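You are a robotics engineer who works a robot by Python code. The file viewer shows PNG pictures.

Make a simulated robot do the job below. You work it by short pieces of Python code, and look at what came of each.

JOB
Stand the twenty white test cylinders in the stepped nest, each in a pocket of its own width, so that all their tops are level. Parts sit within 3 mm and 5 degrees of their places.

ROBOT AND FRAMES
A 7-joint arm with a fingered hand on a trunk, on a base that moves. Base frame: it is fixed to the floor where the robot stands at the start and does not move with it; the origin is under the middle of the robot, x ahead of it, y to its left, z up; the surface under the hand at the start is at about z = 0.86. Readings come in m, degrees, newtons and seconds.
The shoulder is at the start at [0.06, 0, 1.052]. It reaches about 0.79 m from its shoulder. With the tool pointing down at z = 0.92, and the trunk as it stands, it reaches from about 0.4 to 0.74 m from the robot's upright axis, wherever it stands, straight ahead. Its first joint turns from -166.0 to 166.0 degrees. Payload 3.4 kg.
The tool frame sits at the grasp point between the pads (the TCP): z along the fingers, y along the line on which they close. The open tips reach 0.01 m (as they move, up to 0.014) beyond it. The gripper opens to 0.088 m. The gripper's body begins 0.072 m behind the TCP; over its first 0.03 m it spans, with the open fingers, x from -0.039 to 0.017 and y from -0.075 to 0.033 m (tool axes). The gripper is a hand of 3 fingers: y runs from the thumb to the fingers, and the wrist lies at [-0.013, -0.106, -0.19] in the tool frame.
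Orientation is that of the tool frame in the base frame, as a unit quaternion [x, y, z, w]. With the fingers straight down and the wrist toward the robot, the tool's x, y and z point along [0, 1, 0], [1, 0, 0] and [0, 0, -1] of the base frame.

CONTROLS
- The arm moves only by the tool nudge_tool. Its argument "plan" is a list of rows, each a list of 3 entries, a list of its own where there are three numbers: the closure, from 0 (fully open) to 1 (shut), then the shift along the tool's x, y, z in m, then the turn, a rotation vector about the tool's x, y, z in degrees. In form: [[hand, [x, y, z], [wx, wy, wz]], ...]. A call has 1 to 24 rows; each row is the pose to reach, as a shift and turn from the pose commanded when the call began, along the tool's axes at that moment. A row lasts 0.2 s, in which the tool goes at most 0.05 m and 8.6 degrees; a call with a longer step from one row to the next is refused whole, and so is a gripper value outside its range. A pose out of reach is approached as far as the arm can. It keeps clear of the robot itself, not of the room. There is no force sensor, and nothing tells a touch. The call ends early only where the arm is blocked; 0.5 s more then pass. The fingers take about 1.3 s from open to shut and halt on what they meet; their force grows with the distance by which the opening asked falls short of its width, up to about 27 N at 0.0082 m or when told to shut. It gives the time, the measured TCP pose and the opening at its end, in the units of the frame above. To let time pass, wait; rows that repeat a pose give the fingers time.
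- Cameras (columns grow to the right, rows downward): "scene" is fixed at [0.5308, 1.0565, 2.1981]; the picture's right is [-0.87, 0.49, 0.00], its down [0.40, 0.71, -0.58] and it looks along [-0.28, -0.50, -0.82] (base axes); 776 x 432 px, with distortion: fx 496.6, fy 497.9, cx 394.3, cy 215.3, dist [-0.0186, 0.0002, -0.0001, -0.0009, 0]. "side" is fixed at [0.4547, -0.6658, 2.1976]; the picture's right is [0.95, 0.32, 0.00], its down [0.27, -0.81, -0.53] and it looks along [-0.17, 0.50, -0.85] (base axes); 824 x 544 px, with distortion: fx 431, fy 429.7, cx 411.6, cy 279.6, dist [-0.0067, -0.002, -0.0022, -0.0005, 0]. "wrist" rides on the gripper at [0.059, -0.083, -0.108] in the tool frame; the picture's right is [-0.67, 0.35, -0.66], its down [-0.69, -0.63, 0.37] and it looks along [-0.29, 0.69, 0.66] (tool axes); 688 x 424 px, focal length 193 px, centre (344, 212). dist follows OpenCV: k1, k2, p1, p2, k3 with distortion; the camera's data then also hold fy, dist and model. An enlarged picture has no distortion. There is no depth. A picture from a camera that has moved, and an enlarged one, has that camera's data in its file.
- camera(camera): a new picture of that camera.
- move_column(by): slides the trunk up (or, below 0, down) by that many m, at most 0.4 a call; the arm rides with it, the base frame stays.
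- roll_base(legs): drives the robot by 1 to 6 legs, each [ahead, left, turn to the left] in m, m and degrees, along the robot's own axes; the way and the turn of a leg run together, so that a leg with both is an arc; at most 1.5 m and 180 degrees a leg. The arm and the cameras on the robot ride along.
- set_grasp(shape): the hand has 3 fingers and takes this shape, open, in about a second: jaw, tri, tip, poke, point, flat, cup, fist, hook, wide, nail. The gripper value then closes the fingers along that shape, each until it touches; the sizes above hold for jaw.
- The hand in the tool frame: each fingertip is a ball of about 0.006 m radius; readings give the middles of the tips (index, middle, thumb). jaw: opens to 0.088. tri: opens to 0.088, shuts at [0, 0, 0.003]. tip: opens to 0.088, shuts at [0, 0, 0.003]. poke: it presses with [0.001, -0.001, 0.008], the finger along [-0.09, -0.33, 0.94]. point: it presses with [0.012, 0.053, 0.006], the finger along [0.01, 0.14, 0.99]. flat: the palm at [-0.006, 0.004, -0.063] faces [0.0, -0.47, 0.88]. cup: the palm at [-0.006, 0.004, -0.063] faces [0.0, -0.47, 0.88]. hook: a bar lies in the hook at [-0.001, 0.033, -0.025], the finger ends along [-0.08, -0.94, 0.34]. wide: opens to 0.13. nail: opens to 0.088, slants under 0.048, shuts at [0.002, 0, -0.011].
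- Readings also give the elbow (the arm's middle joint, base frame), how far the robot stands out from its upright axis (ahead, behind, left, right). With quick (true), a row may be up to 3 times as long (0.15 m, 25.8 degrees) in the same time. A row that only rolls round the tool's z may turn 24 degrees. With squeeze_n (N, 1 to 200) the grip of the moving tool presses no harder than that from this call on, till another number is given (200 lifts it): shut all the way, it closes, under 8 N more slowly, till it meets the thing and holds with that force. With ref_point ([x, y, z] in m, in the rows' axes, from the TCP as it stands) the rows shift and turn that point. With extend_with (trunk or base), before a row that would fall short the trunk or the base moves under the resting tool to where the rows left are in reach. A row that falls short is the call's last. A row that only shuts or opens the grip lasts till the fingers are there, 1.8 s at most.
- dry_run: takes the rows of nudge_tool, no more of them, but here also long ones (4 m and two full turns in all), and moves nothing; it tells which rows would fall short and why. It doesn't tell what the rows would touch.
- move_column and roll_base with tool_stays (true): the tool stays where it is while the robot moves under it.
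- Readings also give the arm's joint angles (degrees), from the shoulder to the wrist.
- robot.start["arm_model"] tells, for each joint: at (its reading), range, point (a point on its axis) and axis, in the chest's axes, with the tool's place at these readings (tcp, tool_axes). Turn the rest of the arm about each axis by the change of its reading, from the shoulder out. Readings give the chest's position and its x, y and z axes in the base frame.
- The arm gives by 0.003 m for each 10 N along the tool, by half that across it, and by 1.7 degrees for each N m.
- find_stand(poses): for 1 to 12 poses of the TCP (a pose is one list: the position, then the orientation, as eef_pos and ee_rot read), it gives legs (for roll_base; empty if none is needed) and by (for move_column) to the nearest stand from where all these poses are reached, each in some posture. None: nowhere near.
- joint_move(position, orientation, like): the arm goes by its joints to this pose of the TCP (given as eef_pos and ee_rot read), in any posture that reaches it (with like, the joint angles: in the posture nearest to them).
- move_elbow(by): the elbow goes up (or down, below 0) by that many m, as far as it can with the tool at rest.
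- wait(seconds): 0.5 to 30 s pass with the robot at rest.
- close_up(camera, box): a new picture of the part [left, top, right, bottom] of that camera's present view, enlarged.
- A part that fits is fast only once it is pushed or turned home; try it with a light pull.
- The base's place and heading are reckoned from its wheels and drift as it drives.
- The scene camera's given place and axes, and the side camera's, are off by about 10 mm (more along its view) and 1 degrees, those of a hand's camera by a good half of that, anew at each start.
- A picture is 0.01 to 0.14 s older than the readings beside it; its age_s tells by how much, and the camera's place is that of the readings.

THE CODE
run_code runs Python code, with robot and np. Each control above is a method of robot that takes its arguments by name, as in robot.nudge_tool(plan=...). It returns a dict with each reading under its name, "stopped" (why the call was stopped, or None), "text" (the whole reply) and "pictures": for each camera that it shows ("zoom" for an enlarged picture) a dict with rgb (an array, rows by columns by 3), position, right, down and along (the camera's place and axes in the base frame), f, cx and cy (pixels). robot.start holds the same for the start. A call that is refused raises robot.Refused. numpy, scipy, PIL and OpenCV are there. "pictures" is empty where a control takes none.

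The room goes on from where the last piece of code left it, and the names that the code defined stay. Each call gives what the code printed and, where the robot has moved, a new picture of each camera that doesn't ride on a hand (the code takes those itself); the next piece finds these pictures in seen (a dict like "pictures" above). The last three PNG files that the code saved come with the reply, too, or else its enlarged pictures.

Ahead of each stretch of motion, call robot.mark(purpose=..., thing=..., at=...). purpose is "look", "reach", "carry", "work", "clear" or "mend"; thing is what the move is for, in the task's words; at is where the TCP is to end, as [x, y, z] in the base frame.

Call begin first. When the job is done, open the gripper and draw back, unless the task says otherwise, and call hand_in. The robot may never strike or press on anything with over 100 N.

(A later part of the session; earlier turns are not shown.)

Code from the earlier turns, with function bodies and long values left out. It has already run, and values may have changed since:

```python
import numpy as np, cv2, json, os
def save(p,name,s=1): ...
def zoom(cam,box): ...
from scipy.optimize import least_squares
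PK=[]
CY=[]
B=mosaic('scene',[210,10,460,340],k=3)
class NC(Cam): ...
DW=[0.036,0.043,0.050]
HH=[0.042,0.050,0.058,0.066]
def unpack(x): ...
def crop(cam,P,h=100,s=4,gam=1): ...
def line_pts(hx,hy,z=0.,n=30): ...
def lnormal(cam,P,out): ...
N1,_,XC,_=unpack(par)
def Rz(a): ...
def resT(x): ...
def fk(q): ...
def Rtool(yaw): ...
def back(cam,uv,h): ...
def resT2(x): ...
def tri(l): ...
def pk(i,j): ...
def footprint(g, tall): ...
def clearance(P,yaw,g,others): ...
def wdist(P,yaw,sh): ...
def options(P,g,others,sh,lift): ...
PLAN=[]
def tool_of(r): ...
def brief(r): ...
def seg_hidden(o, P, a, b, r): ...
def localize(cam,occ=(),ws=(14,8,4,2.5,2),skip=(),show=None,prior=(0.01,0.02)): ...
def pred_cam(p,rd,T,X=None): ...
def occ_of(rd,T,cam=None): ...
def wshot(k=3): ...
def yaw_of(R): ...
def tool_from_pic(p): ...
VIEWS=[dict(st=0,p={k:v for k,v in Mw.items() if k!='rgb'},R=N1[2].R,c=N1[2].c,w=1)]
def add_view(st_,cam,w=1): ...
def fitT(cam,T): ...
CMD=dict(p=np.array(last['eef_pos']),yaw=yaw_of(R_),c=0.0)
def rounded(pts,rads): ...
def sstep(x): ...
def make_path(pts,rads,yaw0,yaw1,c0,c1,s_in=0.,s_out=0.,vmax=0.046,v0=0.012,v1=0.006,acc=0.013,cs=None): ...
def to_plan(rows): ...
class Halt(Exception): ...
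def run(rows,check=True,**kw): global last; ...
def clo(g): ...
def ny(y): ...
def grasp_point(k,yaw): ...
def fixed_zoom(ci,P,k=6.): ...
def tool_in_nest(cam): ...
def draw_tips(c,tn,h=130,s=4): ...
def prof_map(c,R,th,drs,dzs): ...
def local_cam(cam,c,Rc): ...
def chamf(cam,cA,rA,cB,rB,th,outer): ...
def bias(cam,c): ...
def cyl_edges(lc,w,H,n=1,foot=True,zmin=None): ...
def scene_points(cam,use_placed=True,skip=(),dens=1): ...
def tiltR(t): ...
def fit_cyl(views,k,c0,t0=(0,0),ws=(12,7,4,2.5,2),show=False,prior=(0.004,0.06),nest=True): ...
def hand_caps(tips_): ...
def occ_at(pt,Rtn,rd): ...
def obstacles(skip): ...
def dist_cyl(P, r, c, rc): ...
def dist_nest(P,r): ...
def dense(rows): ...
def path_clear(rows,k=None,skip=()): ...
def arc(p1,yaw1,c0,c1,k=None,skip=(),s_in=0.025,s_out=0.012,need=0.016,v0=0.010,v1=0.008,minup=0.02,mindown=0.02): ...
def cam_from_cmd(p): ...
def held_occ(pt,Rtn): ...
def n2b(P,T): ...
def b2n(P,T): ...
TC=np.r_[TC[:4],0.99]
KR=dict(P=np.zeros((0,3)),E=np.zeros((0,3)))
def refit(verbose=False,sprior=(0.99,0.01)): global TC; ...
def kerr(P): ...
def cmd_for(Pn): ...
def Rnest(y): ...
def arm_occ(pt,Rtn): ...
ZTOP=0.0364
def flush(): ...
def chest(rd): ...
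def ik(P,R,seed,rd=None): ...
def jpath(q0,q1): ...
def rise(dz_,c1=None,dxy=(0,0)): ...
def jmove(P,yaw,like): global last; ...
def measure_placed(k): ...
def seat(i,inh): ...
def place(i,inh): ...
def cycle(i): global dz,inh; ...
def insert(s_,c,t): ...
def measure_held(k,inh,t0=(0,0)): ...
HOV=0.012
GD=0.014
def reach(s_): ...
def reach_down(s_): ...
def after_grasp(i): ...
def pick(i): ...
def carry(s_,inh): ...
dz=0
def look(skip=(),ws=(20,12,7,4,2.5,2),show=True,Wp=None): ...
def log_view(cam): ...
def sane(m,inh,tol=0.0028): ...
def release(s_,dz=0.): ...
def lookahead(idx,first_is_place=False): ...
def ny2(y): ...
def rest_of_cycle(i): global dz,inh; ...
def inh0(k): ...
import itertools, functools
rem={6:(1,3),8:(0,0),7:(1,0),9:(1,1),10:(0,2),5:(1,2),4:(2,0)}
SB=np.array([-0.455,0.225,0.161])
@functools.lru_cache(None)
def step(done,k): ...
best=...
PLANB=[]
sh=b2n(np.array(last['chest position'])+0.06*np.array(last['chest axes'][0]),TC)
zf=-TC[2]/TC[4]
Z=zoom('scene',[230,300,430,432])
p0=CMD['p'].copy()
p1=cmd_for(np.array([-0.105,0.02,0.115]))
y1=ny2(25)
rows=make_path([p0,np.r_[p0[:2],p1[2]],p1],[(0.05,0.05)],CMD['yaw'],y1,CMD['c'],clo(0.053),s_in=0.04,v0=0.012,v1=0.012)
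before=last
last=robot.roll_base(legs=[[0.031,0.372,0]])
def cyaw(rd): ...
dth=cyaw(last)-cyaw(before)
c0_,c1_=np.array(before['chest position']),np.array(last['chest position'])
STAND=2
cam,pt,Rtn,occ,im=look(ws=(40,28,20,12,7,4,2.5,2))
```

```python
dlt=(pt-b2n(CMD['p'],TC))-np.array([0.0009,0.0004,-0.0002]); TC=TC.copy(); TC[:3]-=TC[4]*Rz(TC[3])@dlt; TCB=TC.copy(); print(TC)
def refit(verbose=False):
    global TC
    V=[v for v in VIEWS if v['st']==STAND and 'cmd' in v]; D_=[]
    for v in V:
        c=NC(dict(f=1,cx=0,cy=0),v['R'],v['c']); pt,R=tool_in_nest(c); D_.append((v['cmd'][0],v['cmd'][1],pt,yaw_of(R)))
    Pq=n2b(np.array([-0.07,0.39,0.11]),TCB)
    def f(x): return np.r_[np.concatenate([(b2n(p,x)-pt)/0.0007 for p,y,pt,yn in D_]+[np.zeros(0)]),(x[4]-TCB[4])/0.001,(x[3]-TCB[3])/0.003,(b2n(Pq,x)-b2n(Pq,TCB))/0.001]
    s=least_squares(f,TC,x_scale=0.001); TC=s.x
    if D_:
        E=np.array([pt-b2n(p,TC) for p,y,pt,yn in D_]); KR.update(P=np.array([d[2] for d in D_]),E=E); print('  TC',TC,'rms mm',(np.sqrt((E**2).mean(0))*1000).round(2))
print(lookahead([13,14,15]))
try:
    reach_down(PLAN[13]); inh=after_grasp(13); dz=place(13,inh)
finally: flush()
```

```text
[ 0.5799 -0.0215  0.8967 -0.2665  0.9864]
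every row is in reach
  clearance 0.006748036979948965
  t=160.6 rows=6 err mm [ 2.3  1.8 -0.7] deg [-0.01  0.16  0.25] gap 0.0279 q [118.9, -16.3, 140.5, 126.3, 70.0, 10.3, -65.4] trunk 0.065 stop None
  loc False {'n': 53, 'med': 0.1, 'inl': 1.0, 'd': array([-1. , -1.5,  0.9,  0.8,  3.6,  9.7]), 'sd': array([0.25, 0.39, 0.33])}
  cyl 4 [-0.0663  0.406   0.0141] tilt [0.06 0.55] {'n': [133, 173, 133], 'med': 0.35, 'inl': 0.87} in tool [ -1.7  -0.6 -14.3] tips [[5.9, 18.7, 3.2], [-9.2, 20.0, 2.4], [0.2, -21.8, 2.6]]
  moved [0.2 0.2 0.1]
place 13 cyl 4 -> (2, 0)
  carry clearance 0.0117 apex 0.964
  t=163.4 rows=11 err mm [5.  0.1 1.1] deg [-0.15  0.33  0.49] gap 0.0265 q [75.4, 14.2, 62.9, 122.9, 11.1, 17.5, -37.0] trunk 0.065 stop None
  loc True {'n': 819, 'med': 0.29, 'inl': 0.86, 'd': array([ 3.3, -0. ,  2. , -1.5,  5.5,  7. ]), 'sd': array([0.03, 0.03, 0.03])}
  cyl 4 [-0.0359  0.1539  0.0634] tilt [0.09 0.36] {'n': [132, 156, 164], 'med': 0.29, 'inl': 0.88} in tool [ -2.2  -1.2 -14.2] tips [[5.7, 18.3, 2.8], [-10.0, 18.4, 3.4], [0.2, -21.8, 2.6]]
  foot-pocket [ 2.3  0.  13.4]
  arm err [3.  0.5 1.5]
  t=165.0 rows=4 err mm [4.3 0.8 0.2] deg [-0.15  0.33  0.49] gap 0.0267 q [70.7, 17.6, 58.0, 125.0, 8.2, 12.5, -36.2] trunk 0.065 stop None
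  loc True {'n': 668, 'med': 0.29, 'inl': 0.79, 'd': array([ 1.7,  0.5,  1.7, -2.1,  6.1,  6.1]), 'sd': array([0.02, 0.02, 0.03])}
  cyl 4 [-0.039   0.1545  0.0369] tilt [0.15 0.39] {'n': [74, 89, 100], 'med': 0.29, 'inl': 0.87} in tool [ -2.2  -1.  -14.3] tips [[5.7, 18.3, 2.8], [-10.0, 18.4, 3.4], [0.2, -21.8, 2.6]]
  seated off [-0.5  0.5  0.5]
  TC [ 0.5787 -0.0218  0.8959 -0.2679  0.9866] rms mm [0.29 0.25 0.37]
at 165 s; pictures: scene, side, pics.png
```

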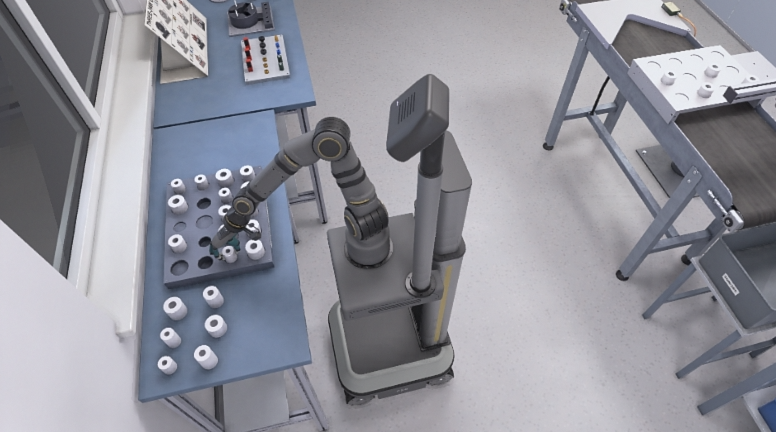

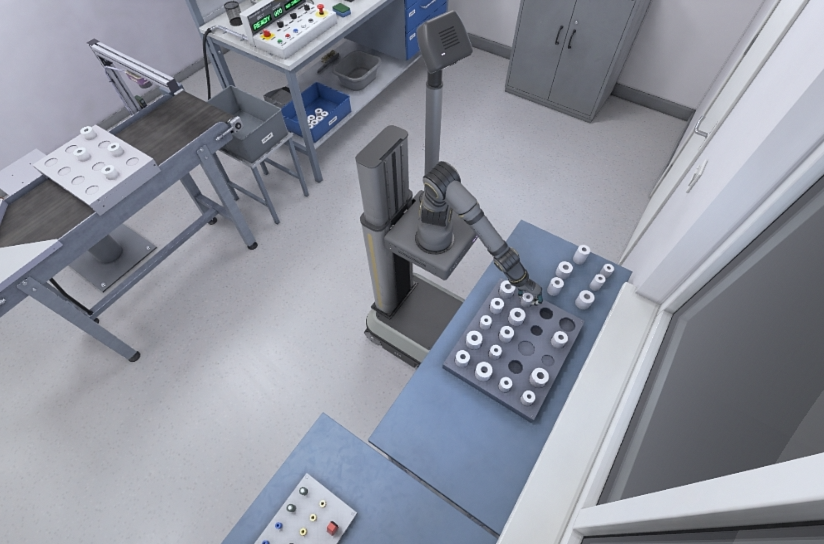

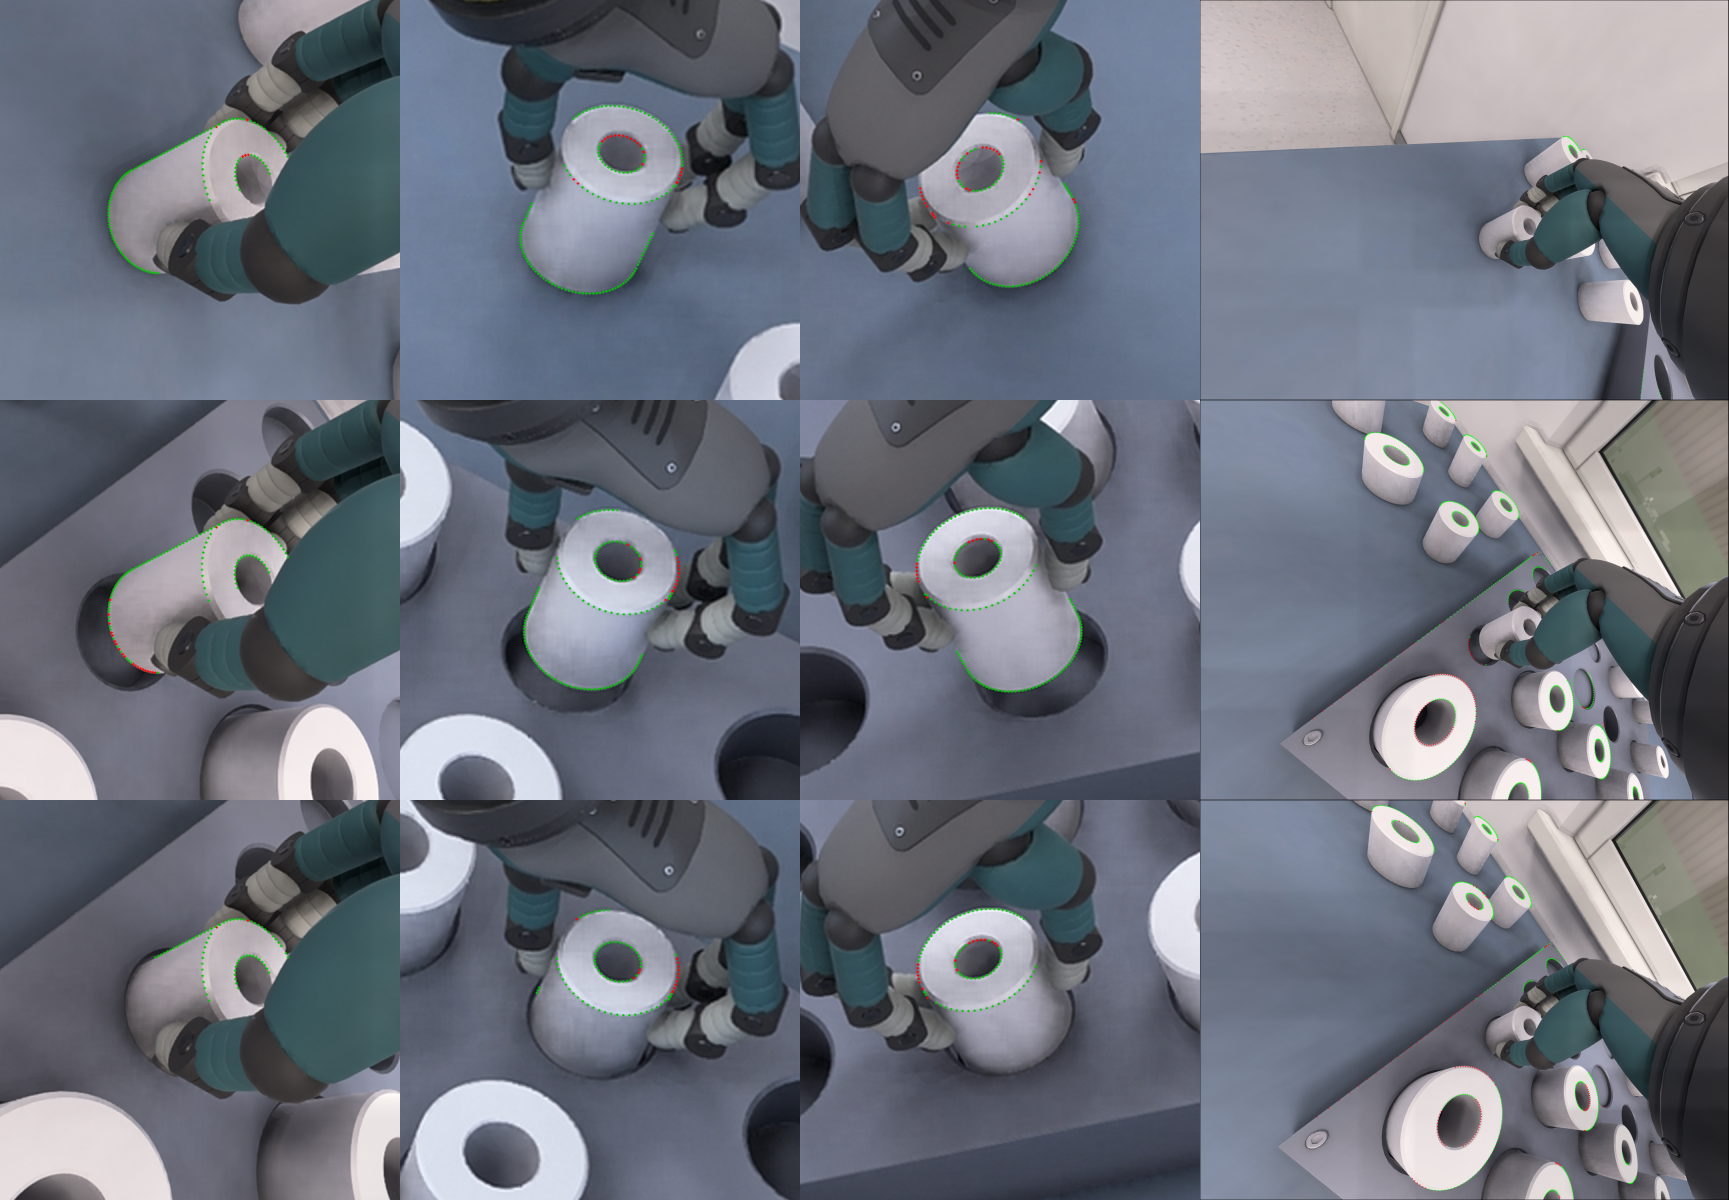

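```python
Pq=n2b(np.array([-0.07,0.39,0.11]),TCB); TCB[3]-=0.005; TCB[:3]+=Pq-n2b(np.array([-0.07,0.39,0.11]),TCB); refit(); print(KR['E']*1000)
try:
    for i in (14,15): cycle(i)
finally: flush()
```

```text
TC [ 0.5778 -0.0218  0.8959 -0.2717  0.9866] rms mm [0.   0.21 0.37]
[[0.0027 0.2094 0.3676]]
  t=166.4 rows=1 err mm [4.3 0.8 0.5] deg [-0.15  0.33  0.49] gap 0.0487 q [70.7, 17.5, 58.0, 125.0, 8.2, 12.6, -36.2] trunk 0.065 stop None
pick 14 cyl 5
  reach clearance 0.0043 apex 0.972
  t=170.5 rows=11 err mm [ 3.9  1.7 -1.6] deg [0.09 0.4  0.47] gap 0.0428 q [-1.6, 25.7, 17.1, 110.6, -48.7, 11.4, 47.4] trunk 0.065 stop None
  loc True {'n': 292, 'med': 0.22, 'inl': 0.93, 'd': array([ 0.6, -0.1, -1.5, -0.6,  3.7,  2. ]), 'sd': array([0.04, 0.09, 0.04])}
  cyl 5 [0.016  0.3631 0.0058] tilt [ 0.05 -0.24] {'n': [120, 134, 121], 'med': 0.29, 'inl': 0.84} in tool [ -1.8  -2.9 -14.6] tips [[5.3, 24.8, 2.8], [-8.3, 26.1, 2.3], [0.5, -30.5, 1.5]]
  moved [-1.7 -0.4 -0.2]
  TC [ 0.5777 -0.0217  0.8966 -0.2715  0.9864] rms mm [0.11 0.14 1.05]
  placed 4 off mm [-0.7  0.1 -0. ] tilt [-0.4 -0.2] {'n': [151, 32], 'med': 0.14, 'inl': 0.98}
place 14 cyl 5 -> (1, 2)
  carry clearance 0.0109 apex 0.971
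  t=173.7 rows=13 err mm [4.7 0.9 0. ] deg [0.06 0.41 0.11] gap 0.04 q [43.0, 29.2, 21.6, 95.7, -21.8, 21.2, 13.1] trunk 0.065 stop None
  loc True {'n': 799, 'med': 0.32, 'inl': 0.79, 'd': array([-1. , -0.3,  0.8,  0.9,  4.7, -0.1]), 'sd': array([0.02, 0.02, 0.02])}
  cyl 5 [ 0.0368 -0.0013  0.0541] tilt [ 0.64 -0.22] {'n': [115, 118, 126], 'med': 0.2, 'inl': 0.91} in tool [ -2.8  -2.6 -14.3] tips [[5.9, 24.3, 1.9], [-10.0, 25.3, 3.3], [0.2, -30.6, 3.5]]
  foot-pocket [-1.5 -0.8 12.1]
  arm err [-1.6 -0.2  0.4]
  t=174.9 rows=3 err mm [4.9 0.9 1.4] deg [0.01 0.51 0.11] gap 0.04 q [41.1, 30.9, 19.6, 96.0, -23.1, 18.9, 14.7] trunk 0.065 stop None
  loc True {'n': 710, 'med': 0.28, 'inl': 0.79, 'd': array([ 0.8,  0.6,  1.6, -0.8,  7. , -1.5]), 'sd': array([0.02, 0.01, 0.01])}
  cyl 5 [ 0.039  -0.0001  0.0374] tilt [ 0.85 -0.17] {'n': [77, 74, 79], 'med': 0.27, 'inl': 0.88} in tool [ -3.   -2.6 -14.3] tips [[5.9, 24.3, 1.9], [-10.0, 25.3, 3.3], [0.2, -30.6, 3.5]]
  seated off [ 0.5 -0.1  1. ]
  TC [ 0.5778 -0.0219  0.8961 -0.2713  0.9866] rms mm [0.12 0.17 1.16]
  t=176.2 rows=1 err mm [4.8 0.8 1.7] deg [0.01 0.51 0.11] gap 0.0648 q [41.1, 30.9, 19.6, 96.0, -23.1, 18.9, 14.7] trunk 0.065 stop None
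pick 15 cyl 6
  reach clearance 0.0025 apex 0.968
  t=180.5 rows=12 err mm [ 3.4  1.6 -2.5] deg [-0.16  0.02  0.11] gap 0.0375 q [6.7, 20.2, 15.2, 114.8, -46.4, 12.4, 48.7] trunk 0.065 stop None
  loc True {'n': 299, 'med': 0.28, 'inl': 0.9, 'd': array([-0.4, -0.2, -0.2, -0.7,  3.4, -0.7]), 'sd': array([0.05, 0.09, 0.06])}
  cyl 6 [0.0172 0.2746 0.0222] tilt [ 0.09 -0.02] {'n': [131, 156, 148], 'med': 0.27, 'inl': 0.84} in tool [ -1.5  -2.6 -14.8] tips [[4.9, 22.4, 4.4], [-9.5, 24.0, 2.7], [0.3, -29.0, 2.8]]
  moved [-2.6  0.   0.2]
  TC [ 0.5779 -0.0219  0.8964 -0.2716  0.9866] rms mm [0.35 0.22 1.12]
  placed 4 off mm [-0.9  2.7 -4.1] tilt [-0.  -0.1] {'n': [144, 0], 'med': 0.14, 'inl': 0.98}
  placed 5 off mm [ 0.2 -0.1  0.1] tilt [-0.  -0.1] {'n': [158, 157], 'med': 0.11, 'inl': 0.98}
place 15 cyl 6 -> (1, 3)
  carry clearance 0.0103 apex 1.006
  t=184.1 rows=14 err mm [ 4.7  0.8 -1.3] deg [ 0.03 -0.11  0.22] gap 0.0324 q [38.7, 33.7, 11.3, 84.1, -25.1, 28.0, 27.5] trunk 0.065 stop None
  loc True {'n': 742, 'med': 0.39, 'inl': 0.77, 'd': array([-1.3, -0.5, -0.4,  3.1, -0.7, -1.9]), 'sd': array([0.04, 0.02, 0.02])}
  cyl 6 [ 0.0349 -0.0818  0.0677] tilt [ 3.84 -1.95] {'n': [128, 113, 74], 'med': 0.26, 'inl': 0.93} in tool [ -6.3  -1.3 -13.3] tips [[4.9, 19.9, 3.5], [-9.5, 24.0, 2.7], [0.2, -25.8, 2.5]]
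  foot-pocket [-1.7 -0.9  9.9]
Traceback (most recent call last):
  File "code31", line 30, in cycle
    PICS.pop(); dz=place(i,inh)
                   ~~~~~^^^^^^^
  File "code31", line 24, in place
    s_=PLAN[i]; p=PK[s_['p']]; print('place',i,'cyl',s_['k'],'->',(p['i'],p['j'])); carry(s_,inh); return seat(i,inh)
                                                                                                          ~~~~^^^^^^^
  File "code31", line 15, in seat
    m=measure_held(k,inh); PICS.append(m['pic']); b=m['c']-tiltR(m['t'])[:,2]*H; print('  foot-pocket',((b-p['n'])*1000).round(1)); sane(m,inh)
                                                                                                                                    ~~~~^^^^^^^
  File "code34", line 13, in sane
    if m['info']['inl']<(0.6 if m['cam'].good else 0.4) or sum(m['info']['n'])<100 or np.abs(m['inh']-inh).max()>tol or np.degrees(np.linalg.norm(m['t']))>3.2: raise Halt('doubtful measurement')
                                                                                                                                                                ^^^^^^^^^^^^^^^^^^^^^^^^^^^^^^^^^^
Halt: doubtful measurement
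at 184 s; pictures: scene, side, pics.png
```

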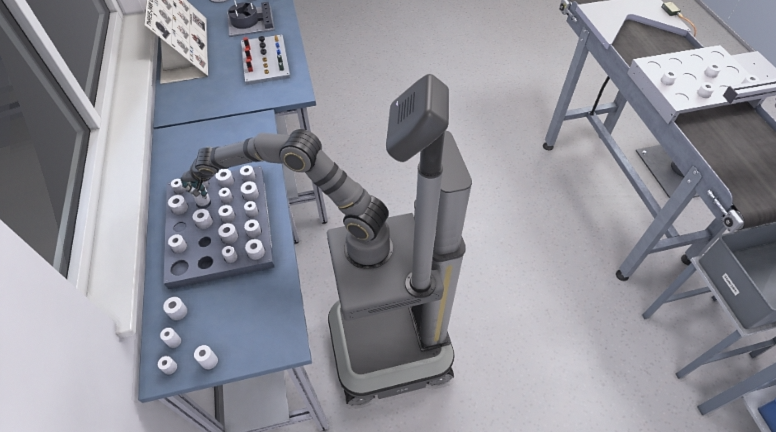

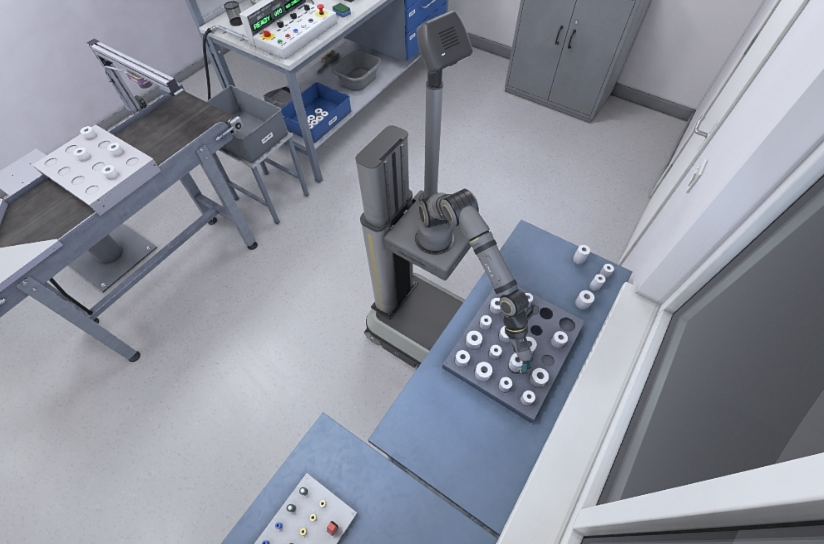

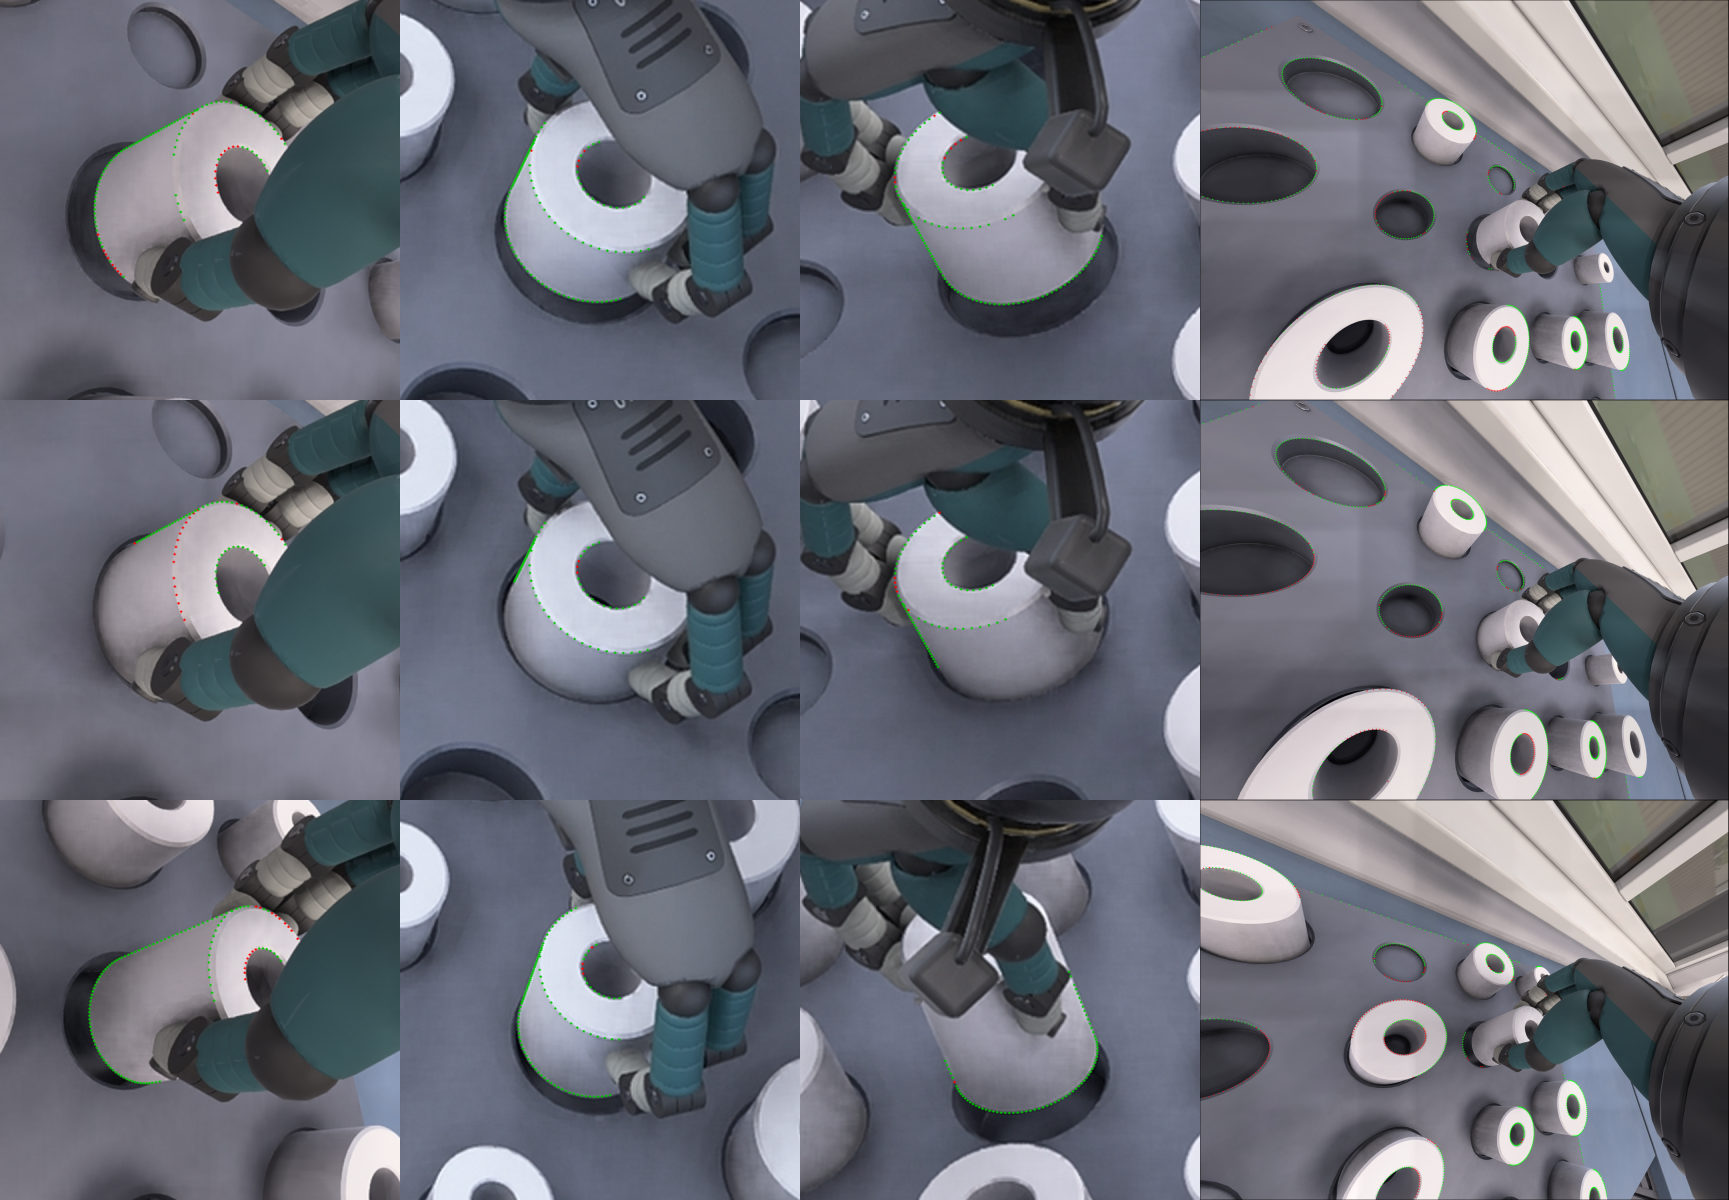

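```python
k=6; s_=PLAN[15]; p=PK[s_['p']]; H=0.058
m=measure_held(k,np.array([-0.0063,-0.0013,-0.0133]),np.radians([3.8,-2]))
e=m['pt']-b2n(CMD['p'],TC)-kerr(m['pt']); print('arm err',e*1000)
robot.mark(purpose='carry',thing='white test cylinder',at=(CMD['p']-[0,0,0.031]).tolist())
insert(s_,m['c']-np.clip(0.6*e,-0.0007,0.0007),m['t'])
m2=measure_held(k,m['inh'],m['t']); print('foot',((m2['c']-tiltR(m2['t'])[:,2]*H-p['n'])*1000).round(1),'top',((m2['c']-p['n'])*1000).round(1))
save(np.vstack([np.hstack(m['ims']),np.hstack(m2['ims'])]),'a.png')
```

```text
loc True {'n': 739, 'med': 0.39, 'inl': 0.77, 'd': array([-1.3, -0.5, -0.4,  3.1, -0.7, -1.9]), 'sd': array([0.03, 0.02, 0.02])}
  cyl 6 [ 0.0349 -0.0818  0.0677] tilt [ 3.84 -1.95] {'n': [128, 113, 74], 'med': 0.26, 'inl': 0.93} in tool [ -6.3  -1.3 -13.3] tips [[4.9, 19.9, 3.5], [-9.5, 24.0, 2.7], [0.2, -25.8, 2.5]]
arm err [-1.4615 -0.231  -0.7229]
  t=185.4 rows=5 err mm [4.6 0.7 0.2] deg [ 0.03 -0.11  0.22] gap 0.0324 q [36.6, 36.3, 8.8, 85.5, -26.7, 23.9, 30.1] trunk 0.065 stop None
  loc True {'n': 633, 'med': 0.4, 'inl': 0.75, 'd': array([-0.4, -0.3,  0.7,  3.1,  0.6, -1.7]), 'sd': array([0.03, 0.02, 0.01])}
  cyl 6 [ 0.037  -0.0801  0.0378] tilt [ 3.3  -2.49] {'n': [64, 62, 5], 'med': 0.27, 'inl': 0.85} in tool [ -6.4  -1.4 -13.4] tips [[4.9, 19.9, 3.5], [-9.5, 24.0, 2.7], [0.2, -25.8, 2.5]]
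foot [  1.    0.2 -20. ] top [-1.5 -3.1 37.8]
at 185 s; pictures: scene, side, a.png
```

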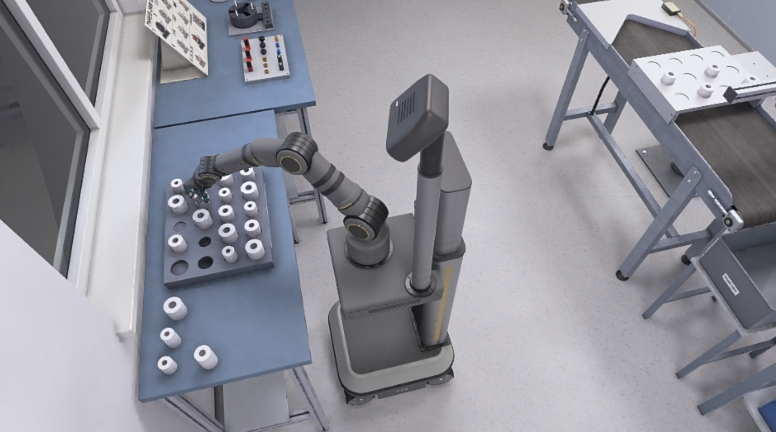

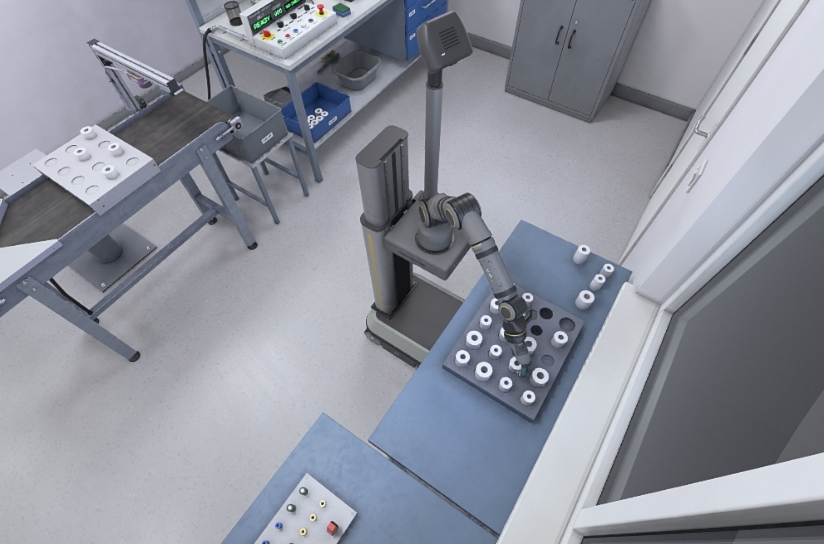

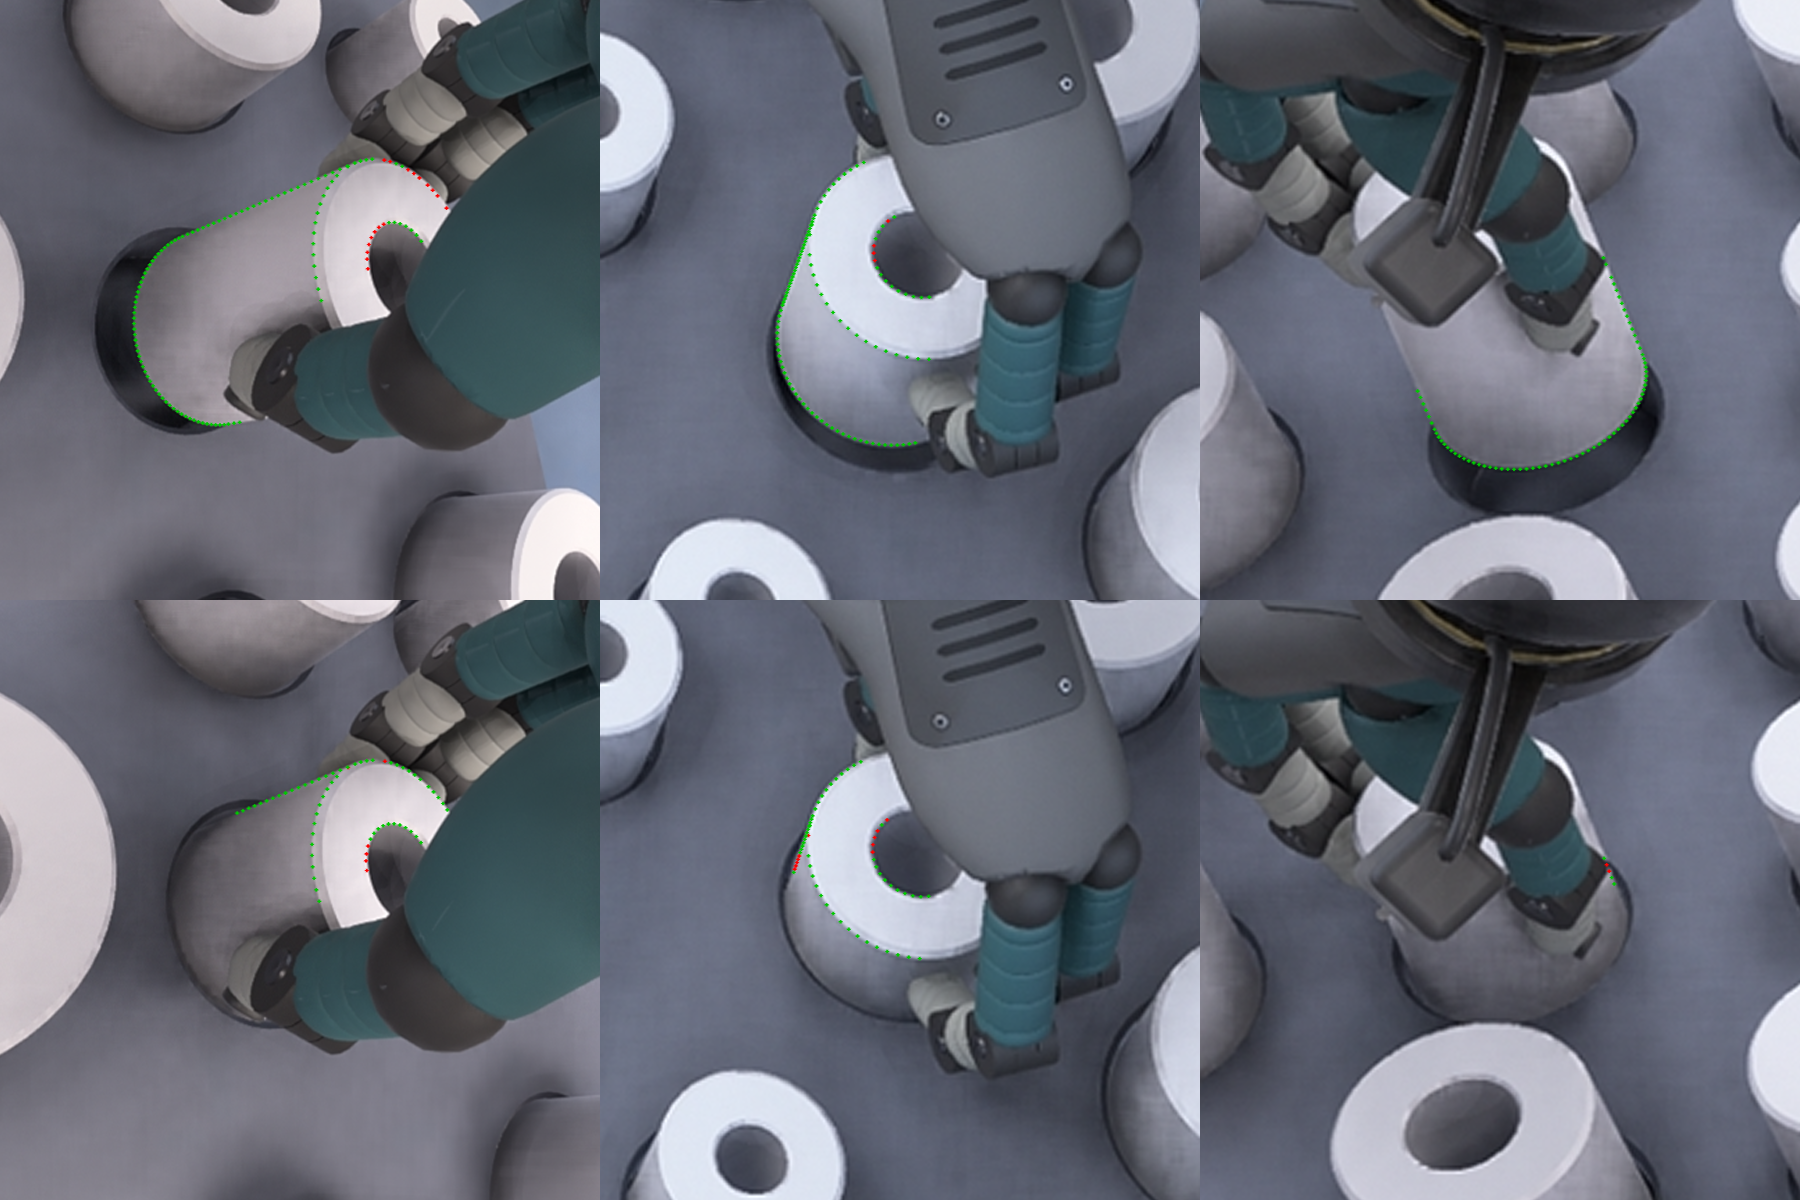

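```python
log_view(m2['cam']); refit(); dz=0
def inh0(k): return np.array([-0.002,-0.0016,-0.013 if CY[k]['w']==2 else -0.0142])
def carry(s_,inh):
    k=s_['k']; p=PK[s_['p']]; H=HH[CY[k]['h']]; yaw=s_['yb']+np.degrees(TC[3]); CY[k]['state']='hand'
    p1=cmd_for(p['n']+[0,0,HOV+H]-Rtool(s_['yb'])@inh)
    robot.mark(purpose='carry',thing='white test cylinder',at=cmd_for(p['n']+[0,0,ZTOP]-Rtool(s_['yb'])@inh).tolist())
    rows,d=arc(p1,yaw,1,1,k=k,v0=0.001,v1=0.002,need=0.02); print('  carry clearance',d.min().round(4),'apex',max(r_[0][2] for r_ in rows).round(3))
    if last['finger_gap']>DW[CY[k]['w']]-0.0068: rows=[(CMD['p'].copy(),CMD['yaw'],1.0)]*2+rows   # the squeeze is not up yet
    return run(rows)
try:
    for i in (16,17): cycle(i)
finally: flush()
```

```text
TC [ 0.5781 -0.022   0.8961 -0.271   0.9868] rms mm [0.35 0.2  1.11]
  t=186.8 rows=1 err mm [ 4.3  0.6 -0.1] deg [ 0.03 -0.11  0.22] gap 0.056 q [36.6, 36.3, 8.7, 85.5, -26.7, 23.8, 30.2] trunk 0.065 stop None
pick 16 cyl 7
  reach clearance 0.0031 apex 0.965
  t=192.5 rows=17 err mm [ 1.9  2.8 -0.6] deg [-0.17  0.15  0.1 ] gap 0.0332 q [-2.8, 34.9, 27.4, 93.4, -38.3, 21.2, 27.8] trunk 0.065 stop None
  loc False {'n': 7, 'med': 0.02, 'inl': 1.0, 'd': array([-0.5,  0.7,  0.6, -5.1,  2.2,  1.7]), 'sd': array([6.58, 6.39, 5.57])}
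  cyl 7 [0.0439 0.455  0.03  ] tilt [0.1  0.02] {'n': [137, 156, 127], 'med': 0.38, 'inl': 0.74} in tool [ -1.6  -1.3 -14.2] tips [[6.1, 22.0, 3.1], [-8.6, 22.9, 3.1], [-0.1, -25.8, 3.1]]
  moved [ 0.1  0.5 -0. ]
  TC [ 0.5781 -0.022   0.8961 -0.271   0.9868] rms mm [0.35 0.2  1.11]
  placed 4 off mm [-0.7  0.1  0. ] tilt [-0.4 -0.2] {'n': [150, 28], 'med': 0.14, 'inl': 0.98}
  placed 6 off mm [-0.5 -0.9  0.1] tilt [-0.1 -0. ] {'n': [145, 142], 'med': 0.1, 'inl': 0.99}
place 16 cyl 7 -> (1, 0)
  carry clearance 0.0116 apex 0.979
  t=195.6 rows=12 err mm [4.4 0.2 0.2] deg [0.   0.   0.44] gap 0.033 q [46.0, 22.3, 39.8, 105.2, -12.9, 21.6, -5.1] trunk 0.065 stop None
  loc True {'n': 504, 'med': 0.22, 'inl': 0.94, 'd': array([ 0.6, -1.2,  0.6,  1.7,  3.7,  4.3]), 'sd': array([0.04, 0.02, 0.04])}
  cyl 7 [0.039  0.1536 0.0779] tilt [0.67 0.22] {'n': [139, 157, 154], 'med': 0.31, 'inl': 0.82} in tool [ -1.4  -1.3 -13.8] tips [[6.1, 22.0, 3.1], [-8.6, 22.9, 3.1], [1.2, -26.9, 2.6]]
  foot-pocket [ 0.3  0.4 11.9]
  arm err [ 0.4 -0.6  0.2]
  t=197.7 rows=6 err mm [ 4.1  0.5 -0.5] deg [0.   0.   0.44] gap 0.0328 q [41.4, 26.2, 34.4, 107.5, -16.4, 15.0, -2.6] trunk 0.065 stop None
  loc True {'n': 279, 'med': 0.27, 'inl': 0.89, 'd': array([ 0.3, -0.5,  0.4,  0.8,  3.2,  4.7]), 'sd': array([0.05, 0.04, 0.05])}
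  cyl 7 [0.0387 0.1532 0.0365] tilt [0.48 0.21] {'n': [71, 78, 86], 'med': 0.25, 'inl': 0.82} in tool [ -1.9  -1.2 -14. ] tips [[6.1, 22.0, 3.1], [-8.6, 22.9, 3.1], [0.4, -25.9, 3.4]]
  seated off [ 0.2 -0.8  0.1]
  TC [ 0.578  -0.022   0.8961 -0.271   0.9868] rms mm [0.33 0.18 1.02]
  t=198.9 rows=1 err mm [ 3.9  2.1 -2. ] deg [0.   0.   0.53] gap 0.0566 q [41.1, 26.2, 34.2, 107.6, -16.5, 14.8, -2.5] trunk 0.065 stop None
pick 17 cyl 10
  reach clearance 0.0033 apex 0.972
  t=203.4 rows=13 err mm [ 2.8  2.  -0.5] deg [0.08 0.08 0.37] gap 0.0286 q [-9.1, 57.5, 22.3, 58.0, -36.1, 32.7, 25.2] trunk 0.065 stop None
  loc True {'n': 149, 'med': 0.23, 'inl': 0.99, 'd': array([ 0.5, -0.1,  0.3,  1.8,  3.5,  0.8]), 'sd': array([0.25, 0.09, 0.25])}
  cyl 10 [0.1493 0.4463 0.0058] tilt [0.2  0.23] {'n': [119, 138, 123], 'med': 0.32, 'inl': 0.88} in tool [ -2.6  -2.6 -14.1] tips [[6.7, 17.6, 2.5], [-9.3, 19.3, 3.9], [1.1, -24.3, 2.4]]
  moved [-0.6 -0.6 -0.2]
  TC [ 0.578  -0.022   0.8962 -0.2709  0.9866] rms mm [0.31 0.19 0.99]
  placed 4 off mm [-1.   3.  -4.6] tilt [-0.  -0.1] {'n': [145, 0], 'med': 0.12, 'inl': 0.98}
  placed 7 off mm [-0.3 -0.6 -0.1] tilt [-0.1 -0. ] {'n': [141, 135], 'med': 0.14, 'inl': 0.96}
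place 17 cyl 10 -> (0, 2)
  carry clearance 0.011 apex 0.987
  t=207.4 rows=16 err mm [ 5.   1.2 -0.6] deg [0.14 0.22 0.13] gap 0.0273 q [40.6, 46.6, 27.5, 69.8, -20.9, 31.7, -0.3] trunk 0.065 stop None
  loc True {'n': 679, 'med': 0.38, 'inl': 0.75, 'd': array([ 0.7, -0.4, -0.7,  3.3,  6.1, -1.7]), 'sd': array([0.06, 0.02, 0.02])}
  cyl 10 [ 0.1157 -0.0015  0.0526] tilt [1.99 0.33] {'n': [110, 127, 141], 'med': 0.26, 'inl': 0.92} in tool [ -3.7  -2.  -14.1] tips [[3.7, 17.7, 2.7], [-10.0, 18.2, 1.8], [0.3, -21.9, 3.1]]
  foot-pocket [-0.  -0.  10.6]
  arm err [-0.1 -0.2 -1.4]
  t=208.5 rows=3 err mm [4.5 1.3 0.2] deg [0.14 0.22 0.13] gap 0.0261 q [40.2, 47.8, 26.6, 70.6, -21.3, 29.6, 0.0] trunk 0.065 stop None
  loc True {'n': 647, 'med': 0.39, 'inl': 0.71, 'd': array([ 1.1, -0.3,  0.8,  3.5,  6.3, -2.7]), 'sd': array([0.05, 0.02, 0.02])}
  cyl 10 [ 0.1153 -0.0011  0.0371] tilt [ 1.25 -0.63] {'n': [75, 78, 91], 'med': 0.35, 'inl': 0.87} in tool [ -3.5  -2.6 -14. ] tips [[3.7, 17.7, 2.7], [-9.0, 18.5, 3.0], [0.0, -24.4, 3.0]]
  seated off [-0.2 -1.1  0.7]
  TC [ 0.578  -0.022   0.8961 -0.271   0.9866] rms mm [0.3  0.18 0.98]
at 208 s; pictures: scene, side, pics.png
```

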